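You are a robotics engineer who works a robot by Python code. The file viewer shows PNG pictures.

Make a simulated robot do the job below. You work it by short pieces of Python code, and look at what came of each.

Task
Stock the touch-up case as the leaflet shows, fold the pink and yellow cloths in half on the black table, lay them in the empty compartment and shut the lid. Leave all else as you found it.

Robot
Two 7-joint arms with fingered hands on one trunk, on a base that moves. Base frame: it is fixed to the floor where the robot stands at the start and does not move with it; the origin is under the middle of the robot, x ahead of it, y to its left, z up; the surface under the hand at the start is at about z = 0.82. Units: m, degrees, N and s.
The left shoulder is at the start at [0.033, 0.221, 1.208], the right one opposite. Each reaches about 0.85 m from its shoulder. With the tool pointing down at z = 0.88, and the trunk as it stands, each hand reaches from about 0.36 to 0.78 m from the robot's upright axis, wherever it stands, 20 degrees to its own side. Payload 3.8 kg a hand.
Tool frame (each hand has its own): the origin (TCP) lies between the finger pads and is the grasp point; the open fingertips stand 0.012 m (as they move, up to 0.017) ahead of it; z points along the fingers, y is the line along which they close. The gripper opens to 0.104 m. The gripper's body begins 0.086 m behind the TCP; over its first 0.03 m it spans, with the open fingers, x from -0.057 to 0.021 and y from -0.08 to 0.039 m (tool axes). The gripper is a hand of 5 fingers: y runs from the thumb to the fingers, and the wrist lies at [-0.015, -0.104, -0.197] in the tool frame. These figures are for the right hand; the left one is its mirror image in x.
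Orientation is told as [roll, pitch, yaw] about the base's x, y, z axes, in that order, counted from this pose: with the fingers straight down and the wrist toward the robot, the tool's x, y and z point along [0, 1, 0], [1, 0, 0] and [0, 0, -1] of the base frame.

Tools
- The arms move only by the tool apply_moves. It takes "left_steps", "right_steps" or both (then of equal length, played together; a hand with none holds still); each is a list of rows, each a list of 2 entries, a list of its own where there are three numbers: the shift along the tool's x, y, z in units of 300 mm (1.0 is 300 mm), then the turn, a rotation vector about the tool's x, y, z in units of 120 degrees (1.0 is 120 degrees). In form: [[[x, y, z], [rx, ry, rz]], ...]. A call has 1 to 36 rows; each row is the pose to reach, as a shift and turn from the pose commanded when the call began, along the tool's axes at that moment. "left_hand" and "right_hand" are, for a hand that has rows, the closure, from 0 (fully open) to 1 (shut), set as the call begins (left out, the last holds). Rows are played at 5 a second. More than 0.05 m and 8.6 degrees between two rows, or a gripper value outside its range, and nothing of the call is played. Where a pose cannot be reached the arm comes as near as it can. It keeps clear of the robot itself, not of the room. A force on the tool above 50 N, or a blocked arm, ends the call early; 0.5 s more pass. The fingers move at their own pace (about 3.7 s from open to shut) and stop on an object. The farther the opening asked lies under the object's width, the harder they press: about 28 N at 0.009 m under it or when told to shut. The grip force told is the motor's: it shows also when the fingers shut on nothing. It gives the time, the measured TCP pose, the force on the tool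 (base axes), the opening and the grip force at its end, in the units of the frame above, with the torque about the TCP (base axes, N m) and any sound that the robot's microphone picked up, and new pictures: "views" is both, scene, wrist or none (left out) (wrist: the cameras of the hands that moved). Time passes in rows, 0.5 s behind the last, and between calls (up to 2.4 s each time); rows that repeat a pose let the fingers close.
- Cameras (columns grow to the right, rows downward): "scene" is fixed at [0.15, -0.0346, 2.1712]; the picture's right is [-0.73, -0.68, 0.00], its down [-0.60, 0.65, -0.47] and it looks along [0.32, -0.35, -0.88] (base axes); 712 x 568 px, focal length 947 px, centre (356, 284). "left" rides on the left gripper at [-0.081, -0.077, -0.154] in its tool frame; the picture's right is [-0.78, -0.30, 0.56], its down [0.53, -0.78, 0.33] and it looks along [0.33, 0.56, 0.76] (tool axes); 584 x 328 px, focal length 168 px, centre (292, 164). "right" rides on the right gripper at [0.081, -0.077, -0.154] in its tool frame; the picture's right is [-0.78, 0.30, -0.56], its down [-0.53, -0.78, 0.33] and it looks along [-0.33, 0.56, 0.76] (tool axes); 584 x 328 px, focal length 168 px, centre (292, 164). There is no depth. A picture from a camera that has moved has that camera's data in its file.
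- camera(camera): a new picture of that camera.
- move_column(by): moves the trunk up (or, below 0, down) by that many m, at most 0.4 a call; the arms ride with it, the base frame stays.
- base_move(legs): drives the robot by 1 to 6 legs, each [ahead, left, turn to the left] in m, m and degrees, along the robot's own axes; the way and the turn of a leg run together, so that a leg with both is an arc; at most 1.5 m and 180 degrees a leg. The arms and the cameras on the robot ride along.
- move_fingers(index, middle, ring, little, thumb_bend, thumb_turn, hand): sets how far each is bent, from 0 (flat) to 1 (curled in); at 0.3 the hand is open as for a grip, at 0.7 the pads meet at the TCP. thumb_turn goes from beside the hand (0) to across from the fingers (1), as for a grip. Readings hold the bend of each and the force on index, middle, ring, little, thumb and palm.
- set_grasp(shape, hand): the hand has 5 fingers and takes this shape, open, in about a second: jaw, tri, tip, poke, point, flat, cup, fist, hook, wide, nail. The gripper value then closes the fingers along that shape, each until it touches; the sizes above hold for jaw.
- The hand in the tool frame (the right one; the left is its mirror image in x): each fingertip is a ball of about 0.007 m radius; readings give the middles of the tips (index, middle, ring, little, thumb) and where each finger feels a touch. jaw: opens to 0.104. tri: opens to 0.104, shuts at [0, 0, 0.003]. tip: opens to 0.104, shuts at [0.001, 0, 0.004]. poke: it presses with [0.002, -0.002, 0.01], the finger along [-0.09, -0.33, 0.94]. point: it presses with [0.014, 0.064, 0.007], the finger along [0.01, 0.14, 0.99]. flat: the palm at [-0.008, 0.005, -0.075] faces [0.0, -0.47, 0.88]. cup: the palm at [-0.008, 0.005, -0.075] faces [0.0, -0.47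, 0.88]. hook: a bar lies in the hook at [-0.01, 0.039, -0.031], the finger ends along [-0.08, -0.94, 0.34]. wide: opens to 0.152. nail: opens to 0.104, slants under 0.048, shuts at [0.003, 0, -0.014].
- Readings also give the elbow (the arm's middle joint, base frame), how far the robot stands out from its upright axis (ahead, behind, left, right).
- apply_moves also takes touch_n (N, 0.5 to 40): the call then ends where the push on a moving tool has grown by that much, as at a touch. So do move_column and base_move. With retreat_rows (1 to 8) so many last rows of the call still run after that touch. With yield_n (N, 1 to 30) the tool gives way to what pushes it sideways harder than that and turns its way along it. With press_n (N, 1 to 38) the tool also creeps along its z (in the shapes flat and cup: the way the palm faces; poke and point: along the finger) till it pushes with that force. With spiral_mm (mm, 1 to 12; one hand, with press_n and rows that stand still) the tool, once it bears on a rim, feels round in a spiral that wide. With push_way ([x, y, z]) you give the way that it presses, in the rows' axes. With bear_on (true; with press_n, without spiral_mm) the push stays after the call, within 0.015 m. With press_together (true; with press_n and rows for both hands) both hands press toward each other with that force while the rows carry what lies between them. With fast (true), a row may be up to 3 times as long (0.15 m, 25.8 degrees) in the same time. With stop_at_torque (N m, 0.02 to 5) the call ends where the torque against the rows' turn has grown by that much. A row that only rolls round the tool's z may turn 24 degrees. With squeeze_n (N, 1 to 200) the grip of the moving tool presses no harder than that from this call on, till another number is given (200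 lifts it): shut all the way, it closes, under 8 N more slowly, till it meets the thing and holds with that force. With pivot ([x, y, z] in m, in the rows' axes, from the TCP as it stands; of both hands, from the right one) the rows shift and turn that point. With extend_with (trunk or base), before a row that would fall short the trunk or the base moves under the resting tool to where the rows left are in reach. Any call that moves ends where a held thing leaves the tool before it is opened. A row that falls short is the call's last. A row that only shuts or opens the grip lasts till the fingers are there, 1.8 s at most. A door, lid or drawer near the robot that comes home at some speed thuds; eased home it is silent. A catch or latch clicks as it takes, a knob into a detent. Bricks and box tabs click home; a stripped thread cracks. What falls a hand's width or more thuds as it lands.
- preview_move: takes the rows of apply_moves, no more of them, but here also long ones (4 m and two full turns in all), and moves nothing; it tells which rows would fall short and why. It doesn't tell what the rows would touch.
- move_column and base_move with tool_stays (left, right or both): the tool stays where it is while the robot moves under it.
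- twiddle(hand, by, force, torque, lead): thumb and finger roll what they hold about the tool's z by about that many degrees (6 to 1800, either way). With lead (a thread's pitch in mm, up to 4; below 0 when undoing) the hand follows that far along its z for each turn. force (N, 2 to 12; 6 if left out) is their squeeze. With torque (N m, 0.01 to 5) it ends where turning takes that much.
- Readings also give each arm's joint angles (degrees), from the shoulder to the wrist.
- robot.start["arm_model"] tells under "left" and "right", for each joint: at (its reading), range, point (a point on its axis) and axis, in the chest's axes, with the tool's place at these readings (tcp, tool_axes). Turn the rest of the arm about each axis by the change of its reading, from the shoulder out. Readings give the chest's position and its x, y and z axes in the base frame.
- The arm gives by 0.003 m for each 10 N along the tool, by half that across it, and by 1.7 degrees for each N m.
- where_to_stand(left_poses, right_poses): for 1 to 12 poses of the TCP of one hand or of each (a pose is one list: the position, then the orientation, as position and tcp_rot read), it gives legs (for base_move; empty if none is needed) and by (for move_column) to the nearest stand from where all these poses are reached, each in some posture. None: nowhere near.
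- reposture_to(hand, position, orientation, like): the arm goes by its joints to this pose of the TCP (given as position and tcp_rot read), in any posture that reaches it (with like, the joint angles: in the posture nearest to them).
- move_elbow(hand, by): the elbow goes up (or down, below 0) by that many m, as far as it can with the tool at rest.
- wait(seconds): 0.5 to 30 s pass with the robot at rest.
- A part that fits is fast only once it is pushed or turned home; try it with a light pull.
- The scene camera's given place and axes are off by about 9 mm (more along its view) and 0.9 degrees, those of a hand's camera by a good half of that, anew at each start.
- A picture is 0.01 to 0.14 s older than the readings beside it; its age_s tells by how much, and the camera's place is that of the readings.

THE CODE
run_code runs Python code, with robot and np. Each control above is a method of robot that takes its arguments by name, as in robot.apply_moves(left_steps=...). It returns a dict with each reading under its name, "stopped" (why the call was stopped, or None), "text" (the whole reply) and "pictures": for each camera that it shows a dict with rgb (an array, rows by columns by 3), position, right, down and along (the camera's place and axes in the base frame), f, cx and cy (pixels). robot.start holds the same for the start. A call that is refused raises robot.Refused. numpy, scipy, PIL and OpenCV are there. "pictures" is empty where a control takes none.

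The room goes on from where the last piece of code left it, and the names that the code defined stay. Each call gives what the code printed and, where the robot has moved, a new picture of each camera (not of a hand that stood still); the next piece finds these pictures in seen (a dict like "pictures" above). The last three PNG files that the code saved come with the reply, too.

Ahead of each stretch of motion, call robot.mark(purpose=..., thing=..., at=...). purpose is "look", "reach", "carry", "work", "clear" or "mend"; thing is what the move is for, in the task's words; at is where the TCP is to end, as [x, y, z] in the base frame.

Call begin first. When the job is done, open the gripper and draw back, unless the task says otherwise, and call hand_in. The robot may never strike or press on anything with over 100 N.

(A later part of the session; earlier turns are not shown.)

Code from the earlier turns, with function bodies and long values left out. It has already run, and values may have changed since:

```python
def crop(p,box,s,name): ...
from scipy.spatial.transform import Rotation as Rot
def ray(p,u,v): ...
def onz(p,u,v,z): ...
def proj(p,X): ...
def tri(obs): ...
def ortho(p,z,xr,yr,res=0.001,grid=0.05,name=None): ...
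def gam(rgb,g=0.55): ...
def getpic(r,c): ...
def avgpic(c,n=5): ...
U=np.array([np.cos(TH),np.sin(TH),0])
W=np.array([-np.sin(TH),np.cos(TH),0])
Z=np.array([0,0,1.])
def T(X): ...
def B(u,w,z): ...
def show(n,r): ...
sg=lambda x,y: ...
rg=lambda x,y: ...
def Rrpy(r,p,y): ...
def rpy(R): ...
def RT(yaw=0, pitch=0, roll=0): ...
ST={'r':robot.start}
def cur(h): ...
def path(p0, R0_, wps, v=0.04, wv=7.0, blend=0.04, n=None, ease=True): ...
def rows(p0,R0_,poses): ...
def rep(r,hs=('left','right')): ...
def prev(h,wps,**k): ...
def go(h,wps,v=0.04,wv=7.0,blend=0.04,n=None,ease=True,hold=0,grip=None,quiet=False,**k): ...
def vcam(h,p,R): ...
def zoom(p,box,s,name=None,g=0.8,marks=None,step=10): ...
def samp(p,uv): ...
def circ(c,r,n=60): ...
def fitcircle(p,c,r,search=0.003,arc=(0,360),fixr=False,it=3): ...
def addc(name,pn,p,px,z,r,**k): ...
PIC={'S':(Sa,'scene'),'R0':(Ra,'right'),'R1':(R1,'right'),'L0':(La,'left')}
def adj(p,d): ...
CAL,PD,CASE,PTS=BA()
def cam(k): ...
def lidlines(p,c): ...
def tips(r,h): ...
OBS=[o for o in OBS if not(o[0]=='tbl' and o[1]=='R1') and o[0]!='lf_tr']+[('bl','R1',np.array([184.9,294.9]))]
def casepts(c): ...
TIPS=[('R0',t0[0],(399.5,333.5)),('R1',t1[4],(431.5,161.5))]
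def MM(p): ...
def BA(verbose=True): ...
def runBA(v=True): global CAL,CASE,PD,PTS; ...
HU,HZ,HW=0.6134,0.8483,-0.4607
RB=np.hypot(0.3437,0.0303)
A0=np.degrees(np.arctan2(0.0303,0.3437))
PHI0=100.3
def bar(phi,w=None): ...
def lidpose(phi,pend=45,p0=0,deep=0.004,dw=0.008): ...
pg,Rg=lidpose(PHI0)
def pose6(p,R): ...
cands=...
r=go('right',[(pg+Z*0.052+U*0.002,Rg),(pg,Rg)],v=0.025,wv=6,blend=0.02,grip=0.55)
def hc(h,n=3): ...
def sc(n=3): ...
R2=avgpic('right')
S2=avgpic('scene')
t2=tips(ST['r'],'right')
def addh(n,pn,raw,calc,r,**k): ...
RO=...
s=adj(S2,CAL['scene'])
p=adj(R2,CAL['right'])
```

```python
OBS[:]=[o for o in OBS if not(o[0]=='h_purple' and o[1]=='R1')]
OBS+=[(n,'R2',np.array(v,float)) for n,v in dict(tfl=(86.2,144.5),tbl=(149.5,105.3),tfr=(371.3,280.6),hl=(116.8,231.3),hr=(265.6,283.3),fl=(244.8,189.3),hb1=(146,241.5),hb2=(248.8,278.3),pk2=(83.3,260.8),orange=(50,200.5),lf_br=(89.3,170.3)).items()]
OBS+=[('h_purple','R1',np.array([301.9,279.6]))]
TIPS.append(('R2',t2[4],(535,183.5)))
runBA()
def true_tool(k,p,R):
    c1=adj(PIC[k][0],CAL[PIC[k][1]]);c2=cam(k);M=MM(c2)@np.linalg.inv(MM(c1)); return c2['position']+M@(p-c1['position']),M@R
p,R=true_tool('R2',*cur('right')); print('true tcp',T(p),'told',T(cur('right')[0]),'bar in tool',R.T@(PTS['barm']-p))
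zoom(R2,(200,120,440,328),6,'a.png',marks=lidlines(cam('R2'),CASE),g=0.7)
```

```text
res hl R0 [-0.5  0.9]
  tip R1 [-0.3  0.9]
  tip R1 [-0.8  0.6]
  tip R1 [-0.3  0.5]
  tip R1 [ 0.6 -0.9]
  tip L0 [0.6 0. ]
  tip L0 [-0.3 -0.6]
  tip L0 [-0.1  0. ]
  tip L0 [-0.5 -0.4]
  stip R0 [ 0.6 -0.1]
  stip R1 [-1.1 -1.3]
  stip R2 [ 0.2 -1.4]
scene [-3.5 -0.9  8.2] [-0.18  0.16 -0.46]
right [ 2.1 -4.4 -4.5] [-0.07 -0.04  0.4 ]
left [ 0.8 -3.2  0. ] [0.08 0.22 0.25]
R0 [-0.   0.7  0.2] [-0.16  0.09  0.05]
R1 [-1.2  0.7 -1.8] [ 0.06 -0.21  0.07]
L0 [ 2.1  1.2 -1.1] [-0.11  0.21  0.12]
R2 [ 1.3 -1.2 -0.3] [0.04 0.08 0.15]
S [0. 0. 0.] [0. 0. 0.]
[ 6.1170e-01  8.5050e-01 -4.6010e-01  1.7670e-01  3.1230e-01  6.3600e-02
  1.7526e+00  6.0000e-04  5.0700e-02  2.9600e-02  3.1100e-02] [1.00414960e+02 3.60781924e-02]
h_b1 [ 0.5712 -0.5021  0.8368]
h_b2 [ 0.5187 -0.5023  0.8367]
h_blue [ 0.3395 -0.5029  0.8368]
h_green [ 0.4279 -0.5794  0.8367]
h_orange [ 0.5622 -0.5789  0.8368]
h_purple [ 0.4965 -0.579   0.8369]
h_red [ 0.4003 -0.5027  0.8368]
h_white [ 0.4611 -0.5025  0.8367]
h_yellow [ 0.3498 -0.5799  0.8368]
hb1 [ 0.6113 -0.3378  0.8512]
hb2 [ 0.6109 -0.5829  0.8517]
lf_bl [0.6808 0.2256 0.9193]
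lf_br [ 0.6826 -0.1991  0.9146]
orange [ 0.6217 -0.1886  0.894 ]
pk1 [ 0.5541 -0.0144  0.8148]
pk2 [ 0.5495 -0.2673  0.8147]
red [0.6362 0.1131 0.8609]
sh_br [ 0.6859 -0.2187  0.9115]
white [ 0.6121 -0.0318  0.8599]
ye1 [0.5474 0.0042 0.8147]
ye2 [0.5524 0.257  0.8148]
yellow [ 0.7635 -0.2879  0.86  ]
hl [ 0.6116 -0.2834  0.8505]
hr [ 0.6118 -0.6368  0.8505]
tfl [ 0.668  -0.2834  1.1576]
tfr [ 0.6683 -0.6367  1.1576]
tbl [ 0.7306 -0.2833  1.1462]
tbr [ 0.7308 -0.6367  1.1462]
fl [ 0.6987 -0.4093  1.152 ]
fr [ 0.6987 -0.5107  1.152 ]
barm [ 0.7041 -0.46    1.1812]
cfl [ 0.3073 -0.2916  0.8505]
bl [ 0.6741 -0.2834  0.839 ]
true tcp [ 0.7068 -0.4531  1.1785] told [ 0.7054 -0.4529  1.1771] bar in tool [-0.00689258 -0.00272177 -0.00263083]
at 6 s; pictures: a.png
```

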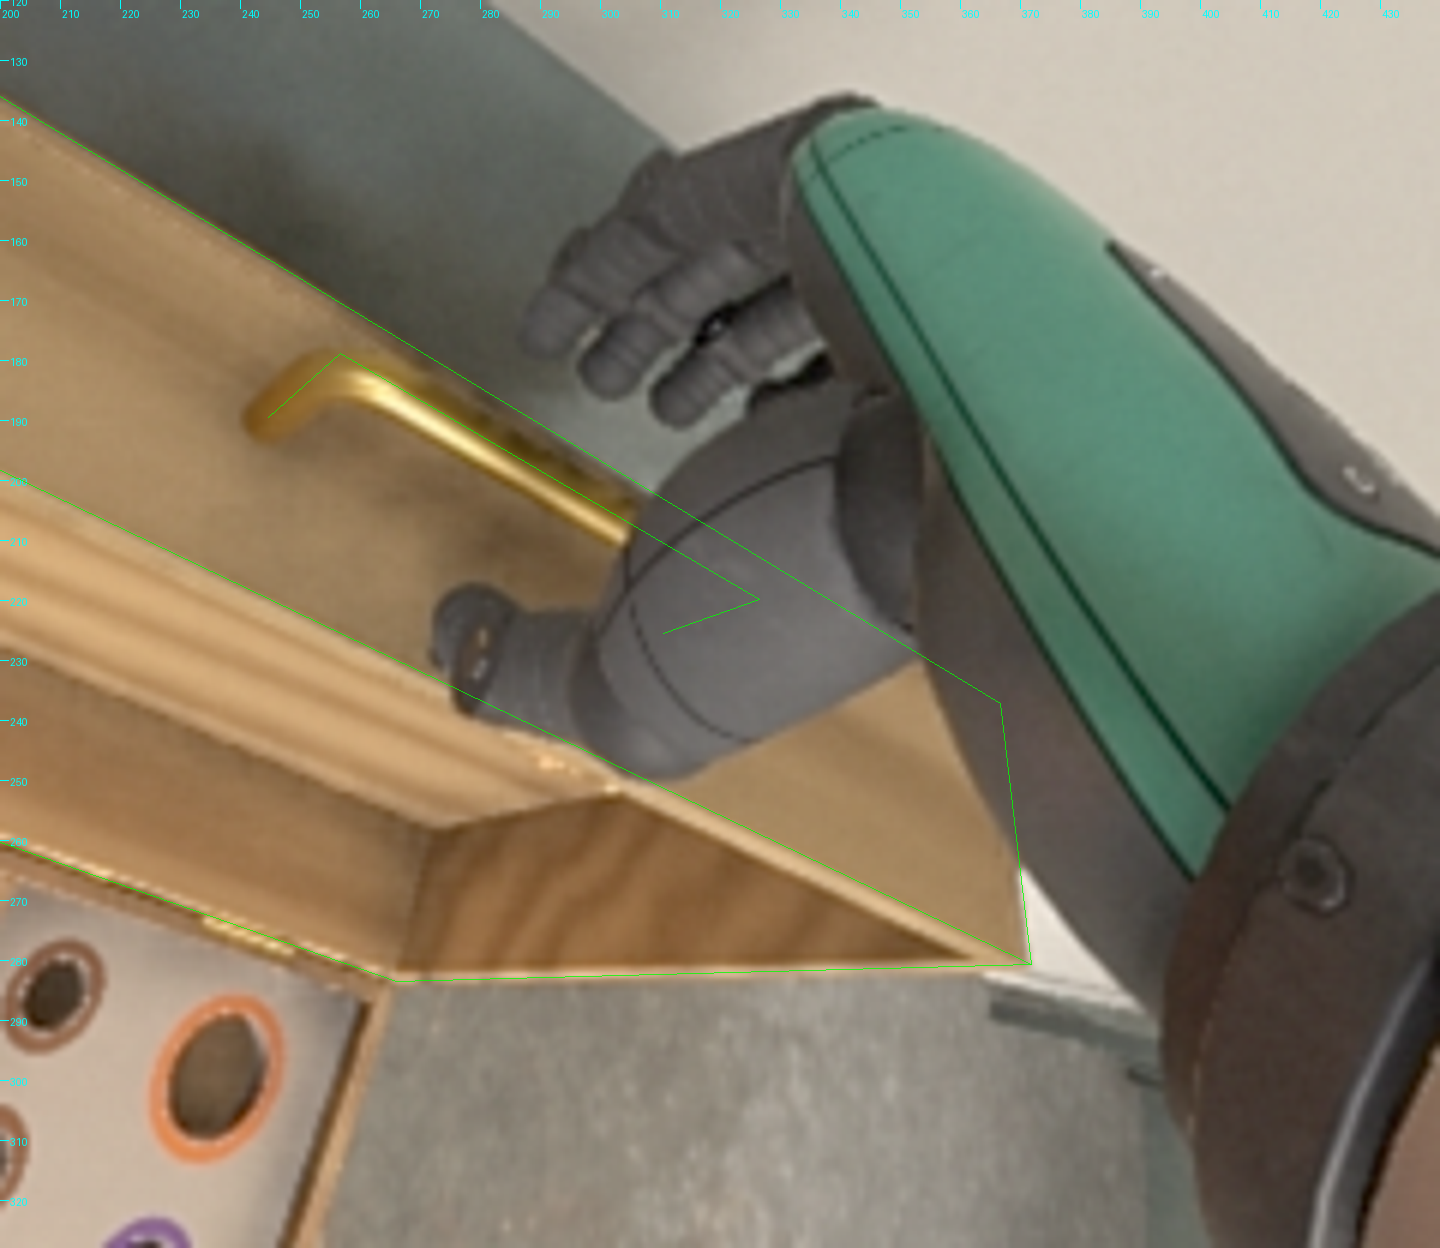

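```python
HU,HZ,HW=0.6112,0.8500,-0.4601; RB=np.hypot(0.3419,0.0311); A0=np.degrees(np.arctan2(0.0311,0.3419)); PHI0=100.4
CMD={}
def go(h,wps,v=0.04,wv=7.0,blend=0.04,n=None,ease=True,hold=0,grip=None,quiet=False,cmd=False,**k):
    p0,R0_=CMD[h] if cmd else cur(h); ps=path(p0,R0_,wps,v,wv,blend,n,ease); ps+= [ps[-1]]*hold
    a={h+'_steps':rows(p0,R0_,ps)}
    if grip is not None: a[h+'_hand']=grip
    r=robot.apply_moves(**a,**k); ST['r']=r; CMD[h]=ps[-1] if not r['stopped'] else cur(h)
    if not quiet: rep(r,(h,))
    return r
pg,Rg=lidpose(PHI0)
r=go('right',[(pg,Rg)],n=2,hold=7,grip=1.0,squeeze_n=16)
print(r['right_fingertips'])
if 0.004<r['right_width']<0.014 and not r['stopped']:
    robot.mark(purpose='work',thing='lower the lid to get at the items behind it',at=lidpose(0)[0].tolist())
    r=go('right',[lidpose(f) for f in np.linspace(PHI0,55,10)[1:]],v=0.024,cmd=True)
    print('target',T(lidpose(55)[0]),'Ftable',T(r['right_contact_force']))
```

```text
t 8.8 stopped: None
right T [ 0.7047 -0.4534  1.1754] rpy [-0.1, 0.0, -22.7] F [0.7, -3.0, 0.2] w 0.0 g 15.9 elbow [ 0.2838 -0.4151  1.296 ] q [-17.7, 108.8, 26.5, 53.5, 105.4, -65.6, -4.9] ff [11.0, 1.0, 1.3, 3.7, 14.3, 0.0]
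    right joints allow a turn about the tool's z of: [90.0, -20.0]
    robot x, y, heading: [0.0027, 0.0004, -0.1]
    chest position: [-0.0057, -0.0008, 1.21]
[[0.009, 0.0038, 0.0046], [-0.0109, 0.0051, 0.0022], [-0.0275, 0.0057, 0.0003], [-0.0436, 0.0045, -0.0115], [0.0, -0.0087, 0.0027]]
at 9 s; pictures: scene, right
```

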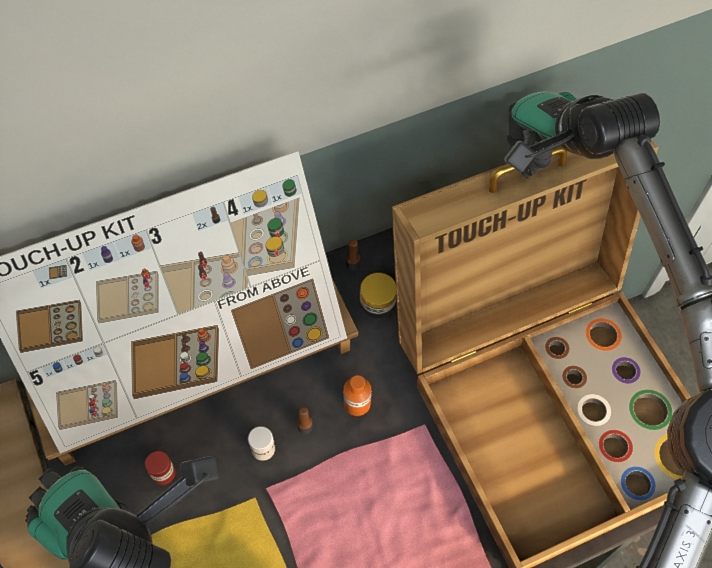

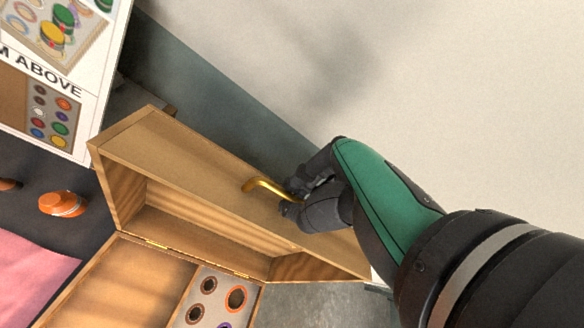

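```python
p=hc('right'); zoom(p,(230,130,370,260),9,'a.png',marks=list(proj(p,tips(ST['r'],'right'))),g=0.55)
```

```text
at 9 s; pictures: a.png
```

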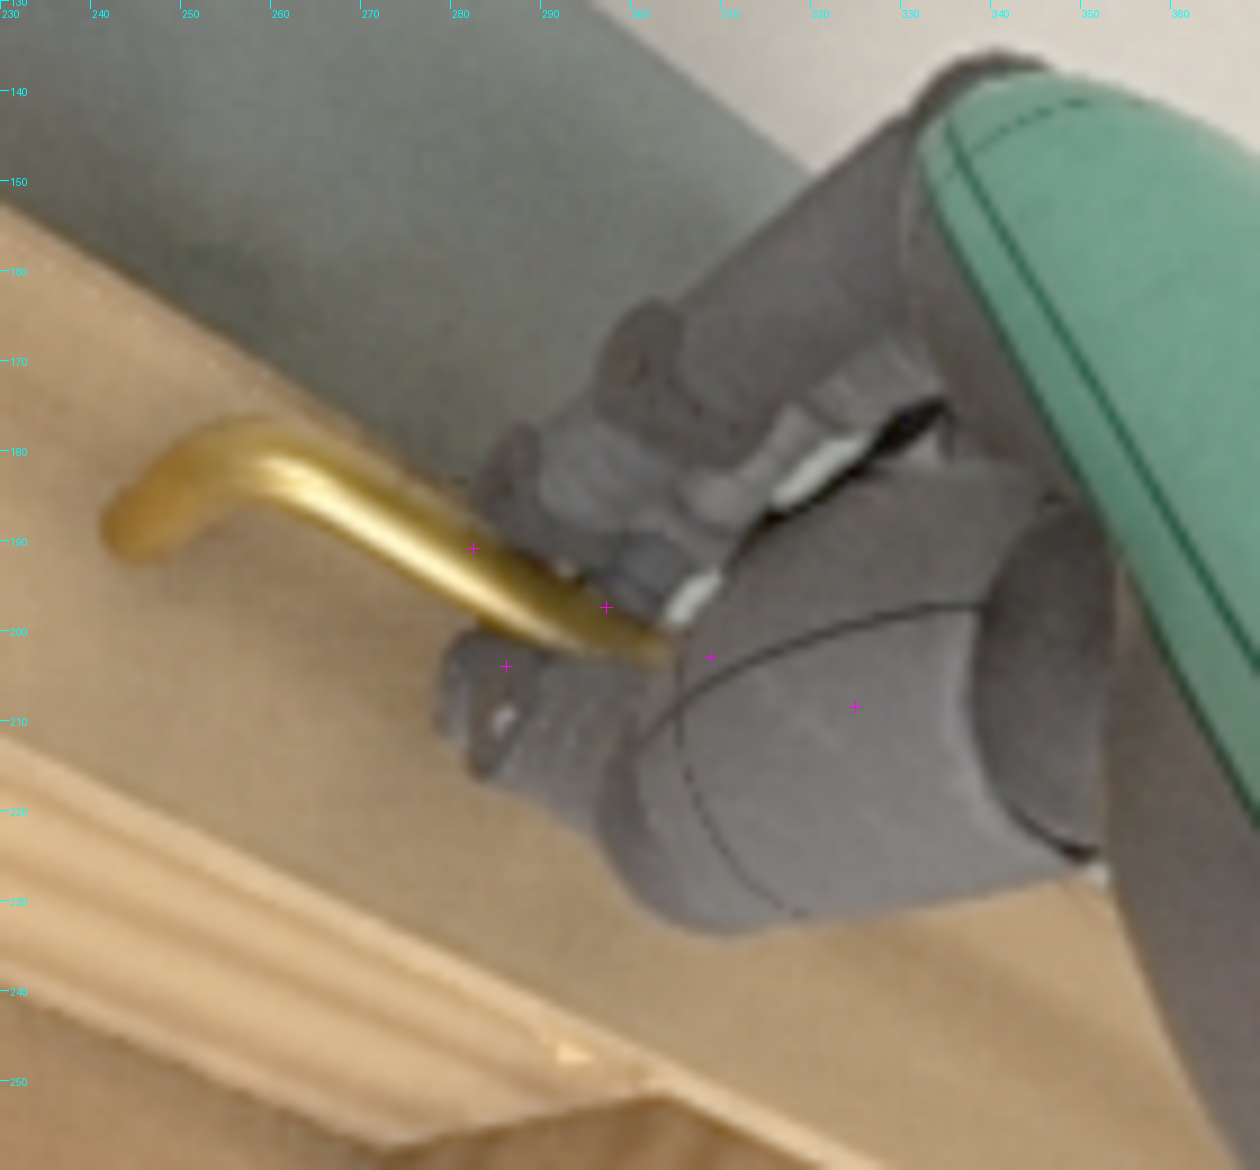

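```python
robot.mark(purpose='work',thing='lower the lid to get at the items behind it',at=lidpose(0)[0].tolist())
r=go('right',[lidpose(f) for f in np.linspace(PHI0,50,11)[1:]],v=0.022,cmd=True)
print('target',T(lidpose(50)[0]),'Ftable',T(r['right_contact_force']),r['right_fingertips'])
s=sc(); c=CASE.copy(); c[6]=np.radians(50)
zoom(s,(330,180,712,568),3.5,'a.png',marks=lidlines(s,c),g=0.7)
```

```text
t 12.5 stopped: None
right T [ 0.4182 -0.4523  1.1263] rpy [-0.5, -22.3, -22.9] F [5.5, -0.4, -7.7] w 0.0 g 15.7 elbow [ 0.1113 -0.3775  0.9821] q [-14.3, 29.6, 92.0, 131.7, 67.8, -97.4, -11.2] ff [8.7, 0.7, 2.8, 6.4, 18.4, 0.0]
    right joints allow a turn about the tool's z of: [90.0, -110.0]
    robot x, y, heading: [0.0027, 0.0004, -0.1]
    chest position: [-0.005, -0.001, 1.2113]
target [ 0.4168 -0.4521  1.1282] Ftable [ 5.2191  1.7808 -7.7   ] [[0.0066, 0.0027, 0.0041], [-0.0106, 0.0035, 0.0025], [-0.0274, 0.0041, 0.0007], [-0.0436, 0.0045, -0.0115], [0.0, -0.0087, 0.0027]]
at 13 s; pictures: scene, right, a.png
```

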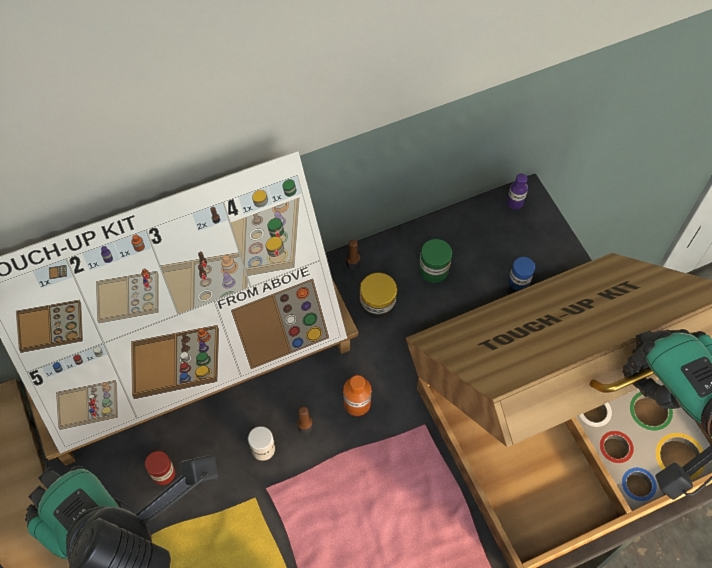

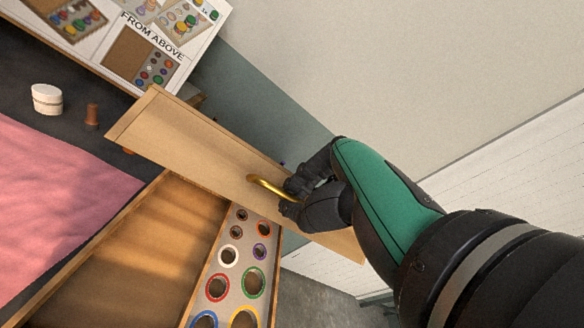

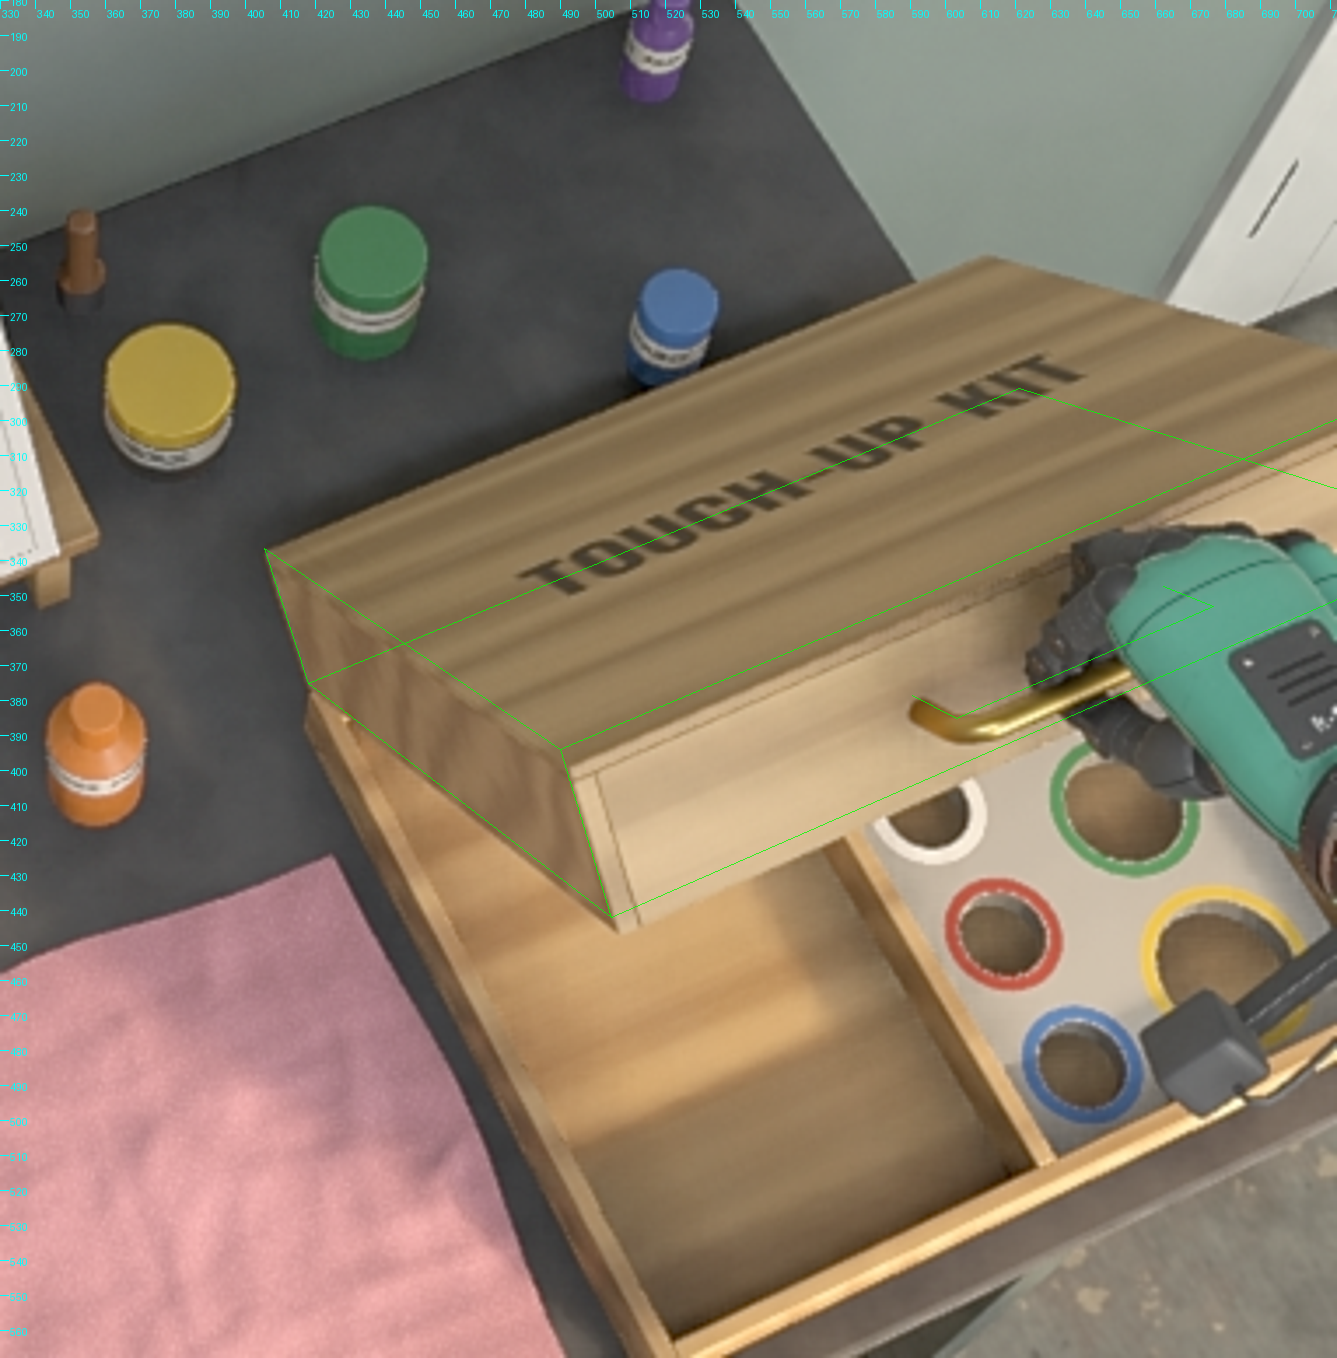

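```python
RB-=0.0035
r=go('right',[lidpose(f) for f in np.linspace(50,5,10)[1:]],v=0.022,cmd=True)
print('target',T(lidpose(5)[0]),'Ftable',T(r['right_contact_force']),r['right_fingertips'])
s=sc(); c=CASE.copy(); c[6]=np.radians(4)
zoom(s,(330,180,712,568),3.5,'a.png',marks=lidlines(s,c),g=0.7)
```

```text
t 15.9 stopped: None
right T [ 0.2819 -0.4524  0.9066] rpy [-0.7, -42.6, -22.7] F [9.6, -5.5, -3.1] w 0.0 g 16.5 elbow [ 0.1818 -0.1617  0.9229] q [22.3, -4.6, 130.6, 120.9, 74.3, -112.8, -77.9] ff [8.9, 1.1, 4.5, 10.2, 17.4, 0.1]
    right joints allow a turn about the tool's z of: [70.0, -150.0]
    robot x, y, heading: [0.0027, 0.0004, -0.1]
    chest position: [-0.0047, -0.0016, 1.2104]
target [ 0.2795 -0.4521  0.9072] Ftable [10.9859 -1.3118 -3.1   ] [[0.0054, 0.0029, 0.0033], [-0.0106, 0.0035, 0.0025], [-0.0274, 0.0041, 0.0007], [-0.0436, 0.0045, -0.0115], [-0.0009, -0.0093, 0.0036]]
at 16 s; pictures: scene, right, a.png
```

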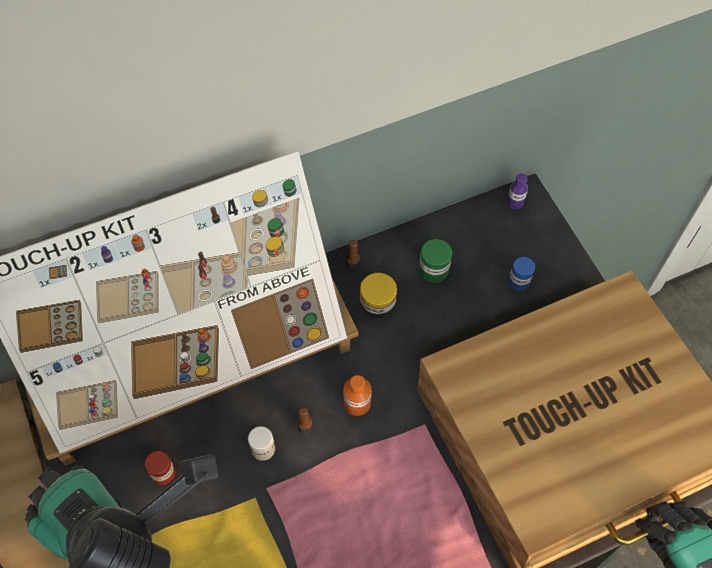

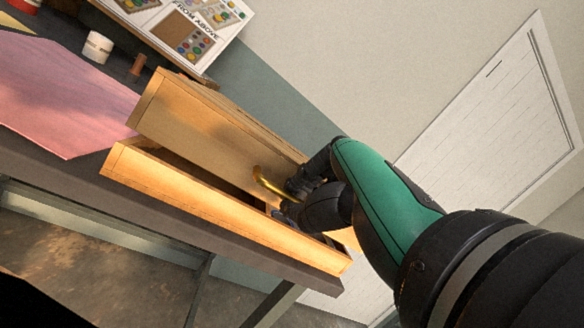

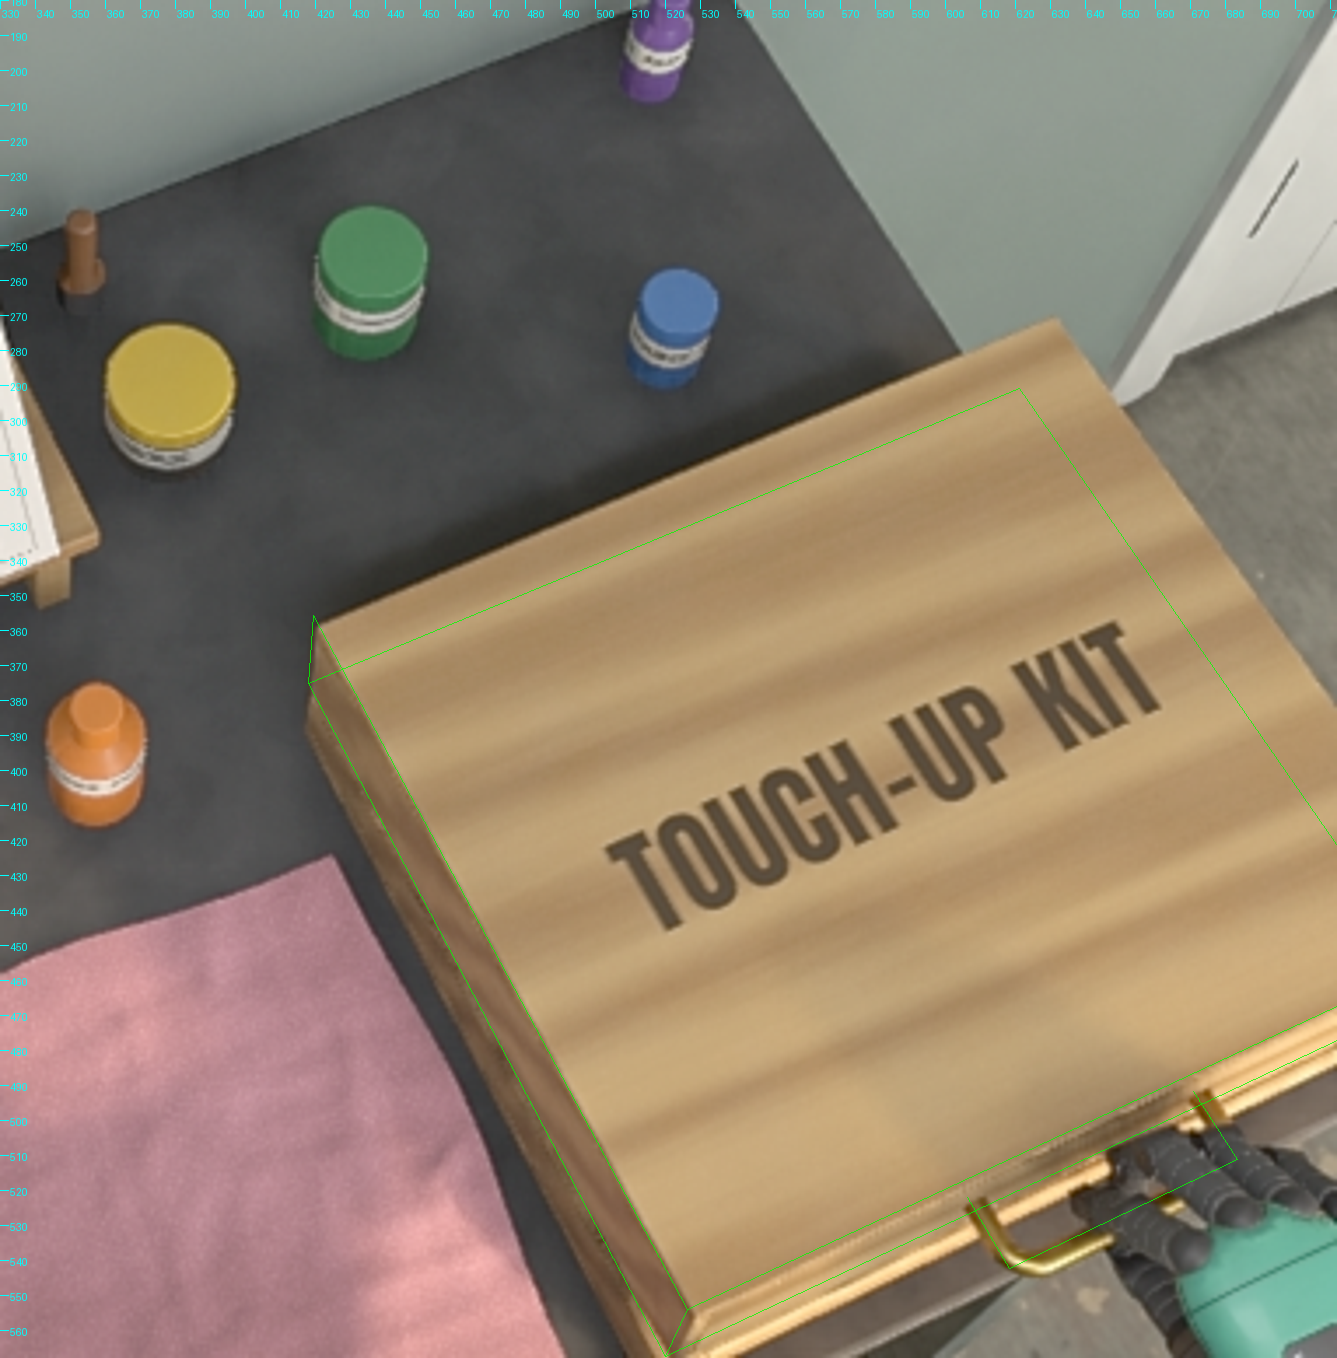

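```python
RB-=0.003
Rend=RT(0,41)
def lp2(phi): return (bar(phi)+0.008*W+Rend[:,2]*0.004,Rend)
r=go('right',[lp2(2.5),lp2(0)],n=5,cmd=True,touch_n=9)
print('target',T(lp2(0)[0]),'Ftable',T(r['right_contact_force']),r['right_fingertips'])
R3=hc('right'); S3=sc()
zoom(R3,(0,40,400,328),4,'a.png',g=0.6,step=20)
```

```text
t 17.8 stopped: stopped in row 5 (right hand): the force on the tool changed by as much as was asked; the commanded pose now lies on the row's line, as far along as the tool got
right T [ 0.2792 -0.452   0.8862] rpy [-1.3, -40.4, -22.2] F [4.6, -4.0, -2.3] w 0.0 g 16.1 elbow [ 0.1954 -0.1634  0.926 ] q [24.9, -3.2, 132.5, 119.2, 68.9, -115.1, -82.7] ff [9.0, 1.2, 3.6, 10.5, 18.3, 0.0]
    right joints allow a turn about the tool's z of: [80.0, -140.0]
    robot x, y, heading: [0.0027, 0.0004, -0.1]
    chest position: [-0.0053, -0.0008, 1.2102]
    stopped in row 5 (right hand): the force on the tool changed by as much as was asked; the commanded pose now lies on the row's line, as far along as the tool got
target [ 0.2784 -0.4521  0.8775] Ftable [ 5.7972 -1.8847 -2.3   ] [[0.0058, 0.0025, 0.0042], [-0.0118, 0.0026, 0.0022], [-0.0276, 0.0047, 0.0], [-0.0428, 0.0046, -0.0125], [-0.0015, -0.0087, 0.0015]]
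at 18 s; pictures: scene, right, a.png
```

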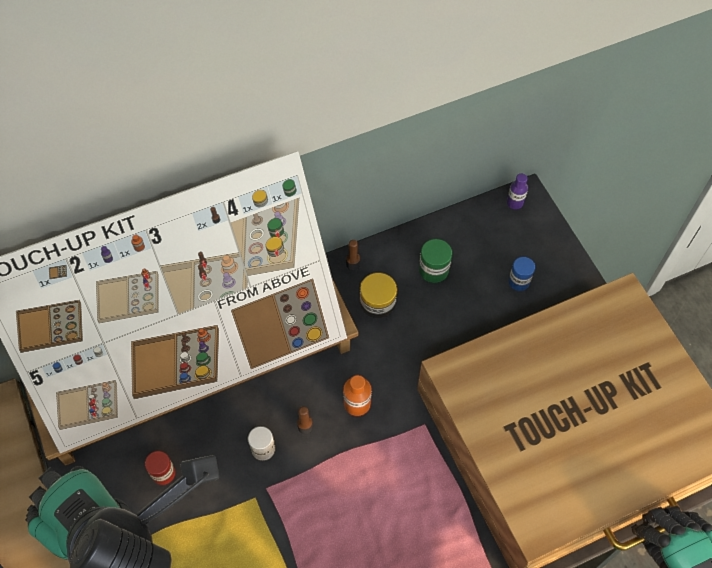

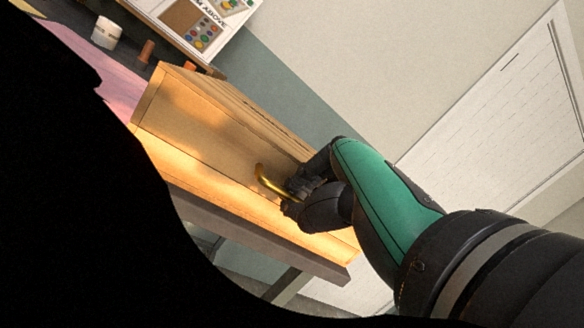

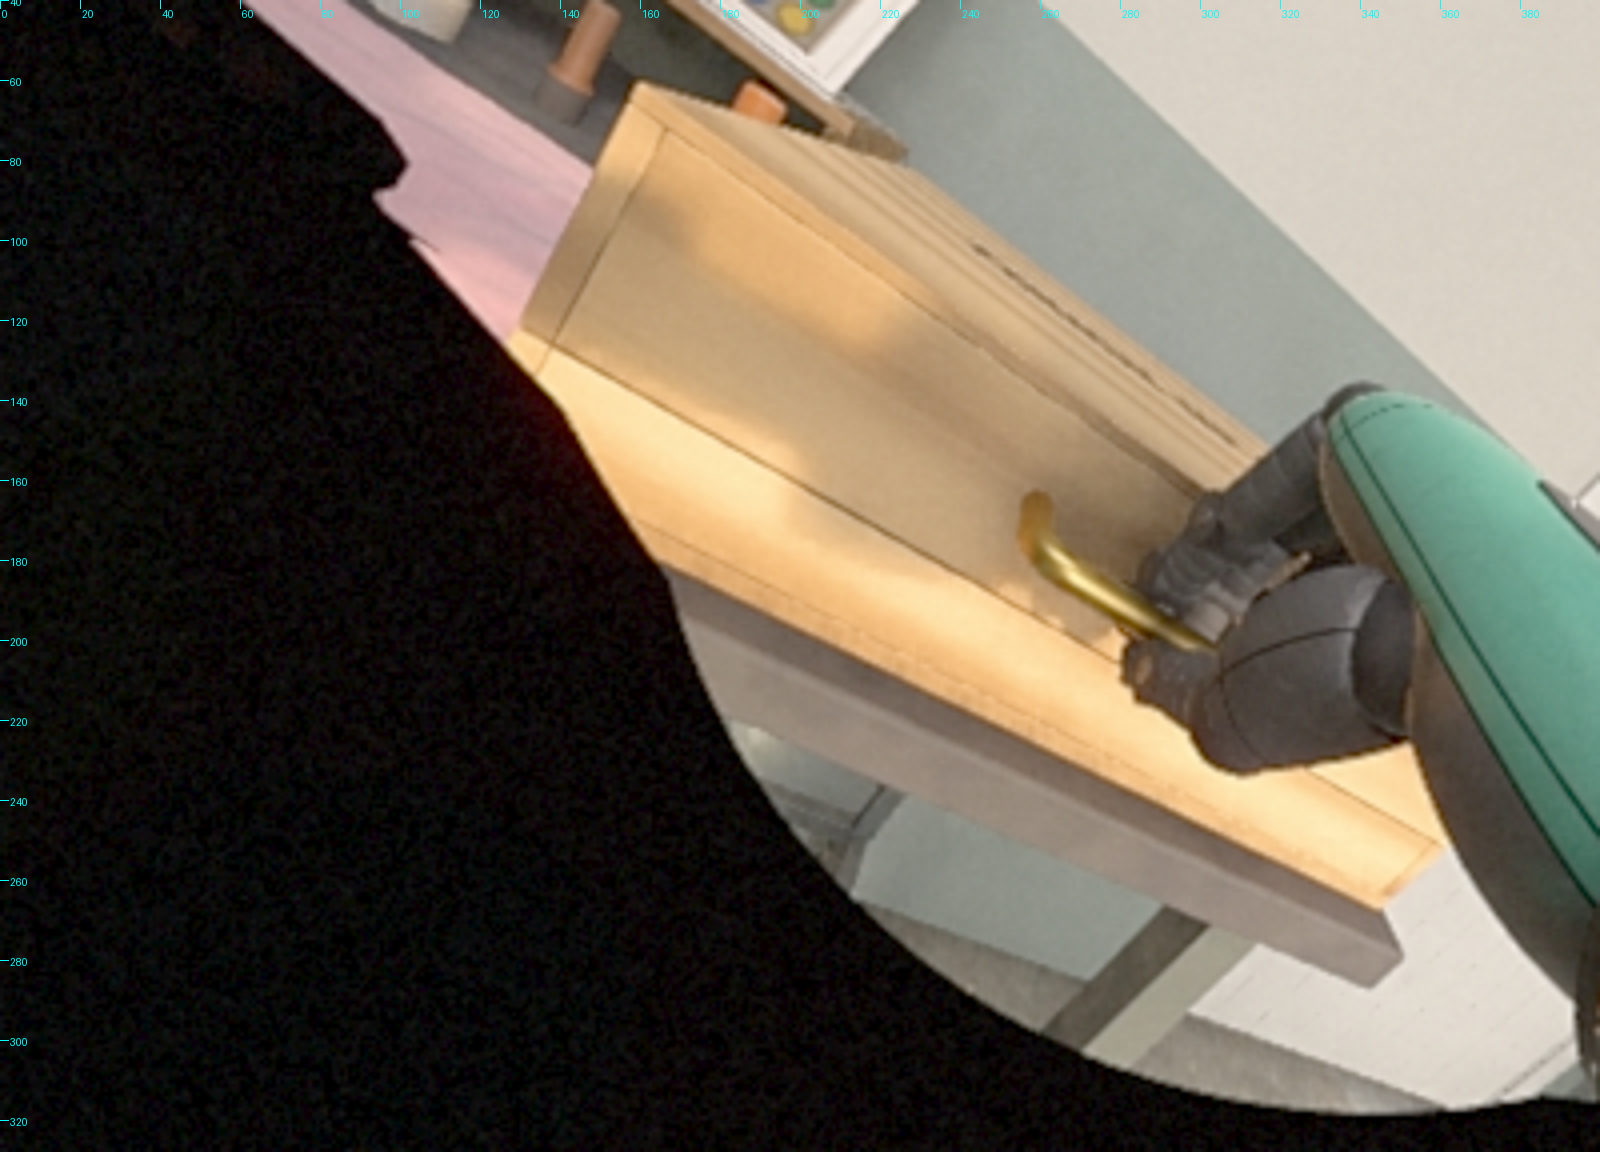

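```python
AM=robot.start['arm_model']
def chest(r=None):
    r=r or ST['r']; return np.array(r['chest position']),np.array(r['chest axes']).T
def fk(h,q,ch=None):
    m=AM[h]; cp,cR=ch or chest(); Rc=np.eye(3); t=np.zeros(3); pts=[];axs=[]
    for i in range(7):
        a=np.array(m['axis'][i]);a=a/np.linalg.norm(a);p=np.array(m['point'][i]); pts.append(Rc@p+t); axs.append(Rc@a)
        Ri=Rot.from_rotvec(a*np.radians(q[i]-m['at'][i])).as_matrix(); t=Rc@(p-Ri@p)+t; Rc=Rc@Ri
    return cp+cR@(Rc@np.array(m['tcp'])+t), cR@Rc@np.array(m['tool_axes']).T, cp+np.array(pts)@cR.T, np.array(axs)@cR.T
def ik(h,p,R,q0,ch=None,null=None,it=60):
    rg_=np.array(AM[h]['range']); q=np.array(q0,float)
    for i in range(it):
        P_,R_,pts,ax=fk(h,q,ch); e=np.concatenate([p-P_,0.3*Rot.from_matrix(R@R_.T).as_rotvec()])
        if np.linalg.norm(e)<2e-4 and (null is None or i>0): break
        J=np.vstack([np.cross(ax,P_-pts).T,0.3*ax.T]); dq=J.T@np.linalg.solve(J@J.T+1e-4*np.eye(6),e)
        if null is not None and i==0:
            nv=np.linalg.svd(J)[2][-1]; dq=dq+nv*np.sign(nv@null)*np.linalg.norm(null)
        q=q+np.clip(np.degrees(dq),-15,15)
    return q,np.linalg.norm(e)
def margin(h,q):
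    g=np.array(AM[h]['range']); return np.minimum(q-g[:,0],g[:,1]-q)
def family(h,p,R,ch=None,N=150,seed=0):
    rs=np.random.RandomState(seed); g=np.array(AM[h]['range']); out=[]
    for i in range(N):
        q,e=ik(h,p,R,g[:,0]+rs.rand(7)*(g[:,1]-g[:,0]),ch,it=40); q=(q+180)%360-180
        if e<1e-3 and margin(h,q).min()>0: out.append(q)
    return out
def showfam(h,p,R,ch=None,N=150,tol=22):
    f=sorted(family(h,p,R,ch,N),key=lambda q:-margin(h,q).min()); kept=[]
    for q in f:
        if all(np.abs(q-k).max()>tol for k in kept): kept.append(q)
    for q in sorted(kept,key=lambda q:(q[5]>0,q[2])): print(q.round(0),'elbow',T(fk(h,q,ch)[2][3]).round(2),'margin',margin(h,q).min().round(0))
    return kept
q=ST['r']['right_joint angles'];P_,R_,pts,ax=fk('right',q); print(T(P_),rpy(R_),T(pts))
print('now');showfam('right',*cur('right'))
print('above');showfam('right',B(0.33,-0.40,1.0),RT(-10,10,15))
print('yellow');_=showfam('right',B(0.70,-0.29,0.92),RT(-30,0,30))
```

```text
[ 0.2787 -0.4519  0.8864] [ -1.2170171  -40.36695034 -22.34100392] [[ 0.0913 -0.1271  1.2071]
 [ 0.1183 -0.1907  1.2071]
 [ 0.1441 -0.1744  1.1249]
 [ 0.196  -0.1636  0.9253]
 [ 0.1585 -0.2659  0.9203]
 [ 0.0713 -0.4651  0.9693]
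 [ 0.1251 -0.4655  0.9573]]
now
[  13.  -12.  124.  119.   79. -102.  -79.] elbow [ 0.13 -0.15  0.92] margin 11.0
[  11.  107. -122.  119.  101.  103.   -6.] elbow [ 0.21 -0.46  1.27] margin 12.0
[-28. 104. -90. 119. 109. 113.  -3.] elbow [ 0.25 -0.45  1.24] margin 2.0
[-62. -16.  61. 119. -38.  41.  78.] elbow [-0.14 -0.24  1.08] margin 4.0
[  14.  -12.  124.  119. -101.  103.  101.] elbow [ 0.13 -0.15  0.92] margin 11.0
above
[-55.   0.  86. 142.  87. -66.  -5.] elbow [-0.1  -0.32  1.06] margin 2.0
[ 157.   24.   87.  142.  -83.  -75. -137.] elbow [ 0.28 -0.28  1.43] margin 2.0
[ -11.    1.   95.  142.   67. -105.  -14.] elbow [ 0.05 -0.25  0.93] margin 2.0
[ 111.   22.   97.  142.  -62. -111. -126.] elbow [ 0.4  -0.22  1.28] margin 2.0
[153.  24.  88. 142.  98.  78.  44.] elbow [ 0.3  -0.27  1.42] margin 2.0
[ -18.    0.   94.  142. -109.   99.  169.] elbow [ 0.03 -0.26  0.94] margin 2.0
[120.  23.  95. 142. 113. 104.  51.] elbow [ 0.39 -0.23  1.32] margin 2.0
yellow
[ 112.   88. -128.   92.   56.  -30.   91.] elbow [ 0.27 -0.44  1.2 ] margin 19.0
[  87.   89. -102.   92.   56.  -30.   90.] elbow [ 0.26 -0.44  1.2 ] margin 45.0
[ 63.  89. -77.  92.  56. -31.  89.] elbow [ 0.26 -0.45  1.19] margin 52.0
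[ 32.  88. -45.  92.  55. -32.  88.] elbow [ 0.26 -0.45  1.19] margin 52.0
[ -39.  138.  -21.   92.  -44.  -13. -119.] elbow [ 0.35 -0.31  1.34] margin 9.0
[ -35.  130.  -16.   92.  -18.   -9. -154.] elbow [ 0.33 -0.35  1.33] margin 17.0
[  4.  85. -15.  92.  55. -34.  85.] elbow [ 0.26 -0.45  1.17] margin 52.0
[-31. 121. -11.  92.  26. -10. 152.] elbow [ 0.32 -0.38  1.31] margin 20.0
[-29. 115.  -7.  92.  44. -13. 128.] elbow [ 0.31 -0.4   1.29] margin 32.0
[ -1.  65.   8.  92.  48. -48.  68.] elbow [ 0.24 -0.43  1.08] margin 52.0
[-34.  95.  14.  92.  56. -27.  95.] elbow [ 0.27 -0.44  1.22] margin 32.0
[ 11.  37.  23.  92.  33. -65.  45.] elbow [ 0.24 -0.34  0.99] margin 50.0
[ 27.  15.  40.  92.  14. -75.  21.] elbow [ 0.27 -0.23  0.96] margin 38.0
[-66.  92.  50.  92.  56. -30.  91.] elbow [ 0.27 -0.44  1.2 ] margin 0.0
[ 45.  -1.  59.  92.  -4. -77.  -1.] elbow [ 0.31 -0.13  0.99] margin 22.0
[ 67.  -9.  81.  92. -21. -72. -22.] elbow [ 0.35 -0.07  1.07] margin 14.0
[ 96.  -5. 112.  92. -40. -58. -47.] elbow [ 0.39 -0.08  1.2 ] margin 18.0
[120.  11. 137.  92. -53. -39. -71.] elbow [ 0.39 -0.16  1.31] margin 10.0
[ 110.   88. -126.   92. -124.   30.  -90.] elbow [ 0.27 -0.44  1.2 ] margin 21.0
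[  82.   89.  -97.   92. -124.   31.  -90.] elbow [ 0.26 -0.44  1.2 ] margin 40.0
[  57.   88.  -71.   92. -124.   31.  -91.] elbow [ 0.26 -0.45  1.19] margin 40.0
[  34.   88.  -48.   92. -125.   32.  -92.] elbow [ 0.26 -0.45  1.19] margin 39.0
[-37. 136. -19.  92. 143.  11.  51.] elbow [ 0.34 -0.32  1.34] margin 11.0
[ -32.  123.  -12.   92. -162.    9.  -18.] elbow [ 0.32 -0.37  1.31] margin 2.0
[  -1.   82.   -7.   92. -126.   36.  -98.] elbow [ 0.25 -0.45  1.16] margin 38.0
[ -27.  104.    0.   92. -126.   21.  -74.] elbow [ 0.29 -0.43  1.25] margin 38.0
[   4.   53.   14.   92. -138.   56. -122.] elbow [ 0.23 -0.4   1.04] margin 26.0
[  17.   28.   30.   92. -155.   70. -145.] elbow [ 0.25 -0.3   0.97] margin 9.0
[ -53.   92.   36.   92. -124.   29.  -89.] elbow [ 0.27 -0.44  1.2 ] margin 13.0
[ 70.  -9.  85.  92. 157.  71. 155.] elbow [ 0.36 -0.07  1.09] margin 7.0
[104.  -1. 120.  92. 135.  53. 126.] elbow [ 0.39 -0.09  1.24] margin 22.0
[128.  21. 145.  92. 124.  30.  98.] elbow [ 0.38 -0.21  1.33] margin 2.0
at 18 s; pictures: none, as the robot has not moved
```

```python
def track(h,q,poses,ch=None,Wt=None):
    out=[];q=np.array(q,float);Wt=np.ones(7) if Wt is None else np.array(Wt,float)
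    g=np.array(AM[h]['range'])
    for p,R in poses:
        for i in range(25):
            P_,R_,pts,ax=fk(h,q,ch); e=np.concatenate([p-P_,0.3*Rot.from_matrix(R@R_.T).as_rotvec()])
            if np.linalg.norm(e)<3e-4: break
            J=np.vstack([np.cross(ax,P_-pts).T,0.3*ax.T]); w=Wt.copy()
            for k in range(3):
                Jw=J*w; dq=np.degrees(w*(J.T@np.linalg.solve(Jw@J.T+1e-5*np.eye(6),e)))
                bad=((q+dq>g[:,1])|(q+dq<g[:,0]))&(w>1e-5)
                if not bad.any(): break
                w[bad]=1e-6
            q=np.clip(q+dq*min(1,6/np.abs(dq).max()),g[:,0],g[:,1])
        out.append((q.copy(),np.linalg.norm(e)))
    return out
qa=[-17.7,108.8,26.5,53.5,105.4,-65.6,-4.9]
for Wt in (None,[.5,.5,1,1,2,2,2],[.25,.25,.5,.5,1,1,1]):
    o=track('right',qa,[lidpose(f) for f in np.linspace(100.4,50,25)],Wt=Wt); print(o[-1][0].round(0),'true -14 30 92 132 68 -97 -11')
    o=track('right',[-14.3,29.6,92.0,131.7,67.8,-97.4,-11.2],[lidpose(f) for f in np.linspace(50,5,25)],Wt=Wt); print(o[-1][0].round(0),'true 22 -5 131 121 74 -113 -78')
    ps=path(np.array(robot.start['right_position']),Rrpy(*robot.start['right_tcp_rot']),[(B(0.56,-0.27,1.22),RT(5)),(B(0.77,-0.38,1.225),RT(-50,5))],n=30)
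    o=track('right',robot.start['right_joint angles'],ps,Wt=Wt); print(o[-1][0].round(0),'true -41 140 20 36 104 -72 55')
    ps=path(B(0.77,-0.38,1.225),RT(-50,5),[(pg+Z*0.052,Rg),(pg,Rg)],n=30)
    o=track('right',[-41.0,140.0,20.5,36.0,103.7,-71.7,55.1],ps,Wt=Wt); print(o[-1][0].round(0),'true -18 109 27 53 106 -65 -5\n')
```

```text
[   5.   29.   88.  131.   57. -110.  -19.] true -14 30 92 132 68 -97 -11
[  0. -18. 114. 121.  91. -90. -75.] true 22 -5 131 121 74 -113 -78
[-39. 146.   1.  36. 123. -66.  52.] true -41 140 20 36 104 -72 55
[-16. 109.  24.  54. 106. -65.  -4.] true -18 109 27 53 106 -65 -5

[   1.   29.   89.  131.   60. -107.  -17.] true -14 30 92 132 68 -97 -11
[ -3. -20. 111. 121.  93. -87. -75.] true 22 -5 131 121 74 -113 -78
[-40. 142.  13.  36. 111. -69.  54.] true -41 140 20 36 104 -72 55
[-14. 111.  18.  54. 110. -63.  -5.] true -18 109 27 53 106 -65 -5

[   1.   29.   89.  131.   60. -107.  -17.] true -14 30 92 132 68 -97 -11
[ -3. -20. 111. 121.  93. -87. -75.] true 22 -5 131 121 74 -113 -78
[-40. 142.  13.  36. 111. -69.  54.] true -41 140 20 36 104 -72 55
[-14. 111.  18.  54. 110. -63.  -5.] true -18 109 27 53 106 -65 -5
at 18 s; pictures: none, as the robot has not moved
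```

```python
WT=[.25,.25,.5,.5,1,1,1]
cR0=np.array(robot.start['chest axes']).T
def stand(u,w,hd,dz=0):
    Rz=Rot.from_euler('z',hd,degrees=True).as_matrix(); return B(u,w,0)+Rz@np.array([-0.009,0,1.2105+dz]),Rz@cR0
def hp(phi,pit,yaw=0): R=RT(yaw,pit); return (bar(phi)+0.008*W+R[:,2]*0.004,R)
for st in [(0.043,-0.13,0),(0.08,-0.11,-15)]:
    ch=stand(*st); print('STAND',st,'shoulder',T(fk('right',AM['right']['at'],ch)[2][1]))
    for pit in (25,40,60):
        print(' handle pitch',pit); showfam('right',*hp(0,pit),ch,N=80,tol=25)
```

```text
STAND (0.043, -0.13, 0) shoulder [ 0.1576 -0.3214  1.2075]
 handle pitch 25
[  33.  117. -140.  144.  -84.  -81.  151.] elbow [ 0.19 -0.6   1.3 ] margin 0.0
[ -26.  106.  -89.  144.  -73. -102.  155.] elbow [ 0.3  -0.58  1.25] margin 0.0
[ 122.   71.  120.  144.  -68. -111.  158.] elbow [ 0.33 -0.56  1.23] margin 0.0
[  10.  109. -121.  144.  101.   92.  -27.] elbow [ 0.25 -0.59  1.28] margin 0.0
[-61. 109. -57. 144. 113. 112. -21.] elbow [ 0.34 -0.55  1.22] margin 0.0
[121.  71. 121. 144. 112. 111. -21.] elbow [ 0.33 -0.56  1.23] margin 0.0
 handle pitch 40
[  -1.   93. -113.  134.  -82. -114.  149.] elbow [ 0.26 -0.6   1.2 ] margin 1.0
[   0.   93. -114.  134.   98.  114.  -31.] elbow [ 0.26 -0.6   1.2 ] margin 1.0
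 handle pitch 60
STAND (0.08, -0.11, -15) shoulder [ 0.1412 -0.3246  1.2075]
 handle pitch 25
 handle pitch 40
[  40.  108. -140.  135.  -95.  -87.  148.] elbow [ 0.12 -0.61  1.25] margin 7.0
[  13.  102. -116.  135.  -90.  -95.  148.] elbow [ 0.16 -0.62  1.24] margin 9.0
[-13. 101. -92. 135. -87. -99. 148.] elbow [ 0.19 -0.61  1.23] margin 9.0
[ 166.   79.   89.  135.  -87. -100.  148.] elbow [ 0.19 -0.61  1.23] margin 4.0
[  36.  106. -137.  135.   86.   88.  -32.] elbow [ 0.13 -0.61  1.25] margin 9.0
[   1.  101. -105.  135.   91.   97.  -32.] elbow [ 0.18 -0.61  1.24] margin 9.0
[-28. 101. -78. 135.  94. 102. -32.] elbow [ 0.2  -0.61  1.23] margin 9.0
[113.  73. 137. 135. 100. 112. -31.] elbow [ 0.25 -0.6   1.21] margin 3.0
 handle pitch 60
[ -36.   86.  -66.  120.  -99. -114.  145.] elbow [ 0.16 -0.61  1.16] margin 1.0
[ 158.   94.   99.  120.  -98. -115.  145.] elbow [ 0.16 -0.61  1.16] margin 0.0
[-27.  86. -76. 120.  82. 114. -35.] elbow [ 0.16 -0.61  1.16] margin 1.0
[115.  96. 144. 120.  79. 111. -34.] elbow [ 0.14 -0.62  1.17] margin 3.0
at 18 s; pictures: none, as the robot has not moved
```

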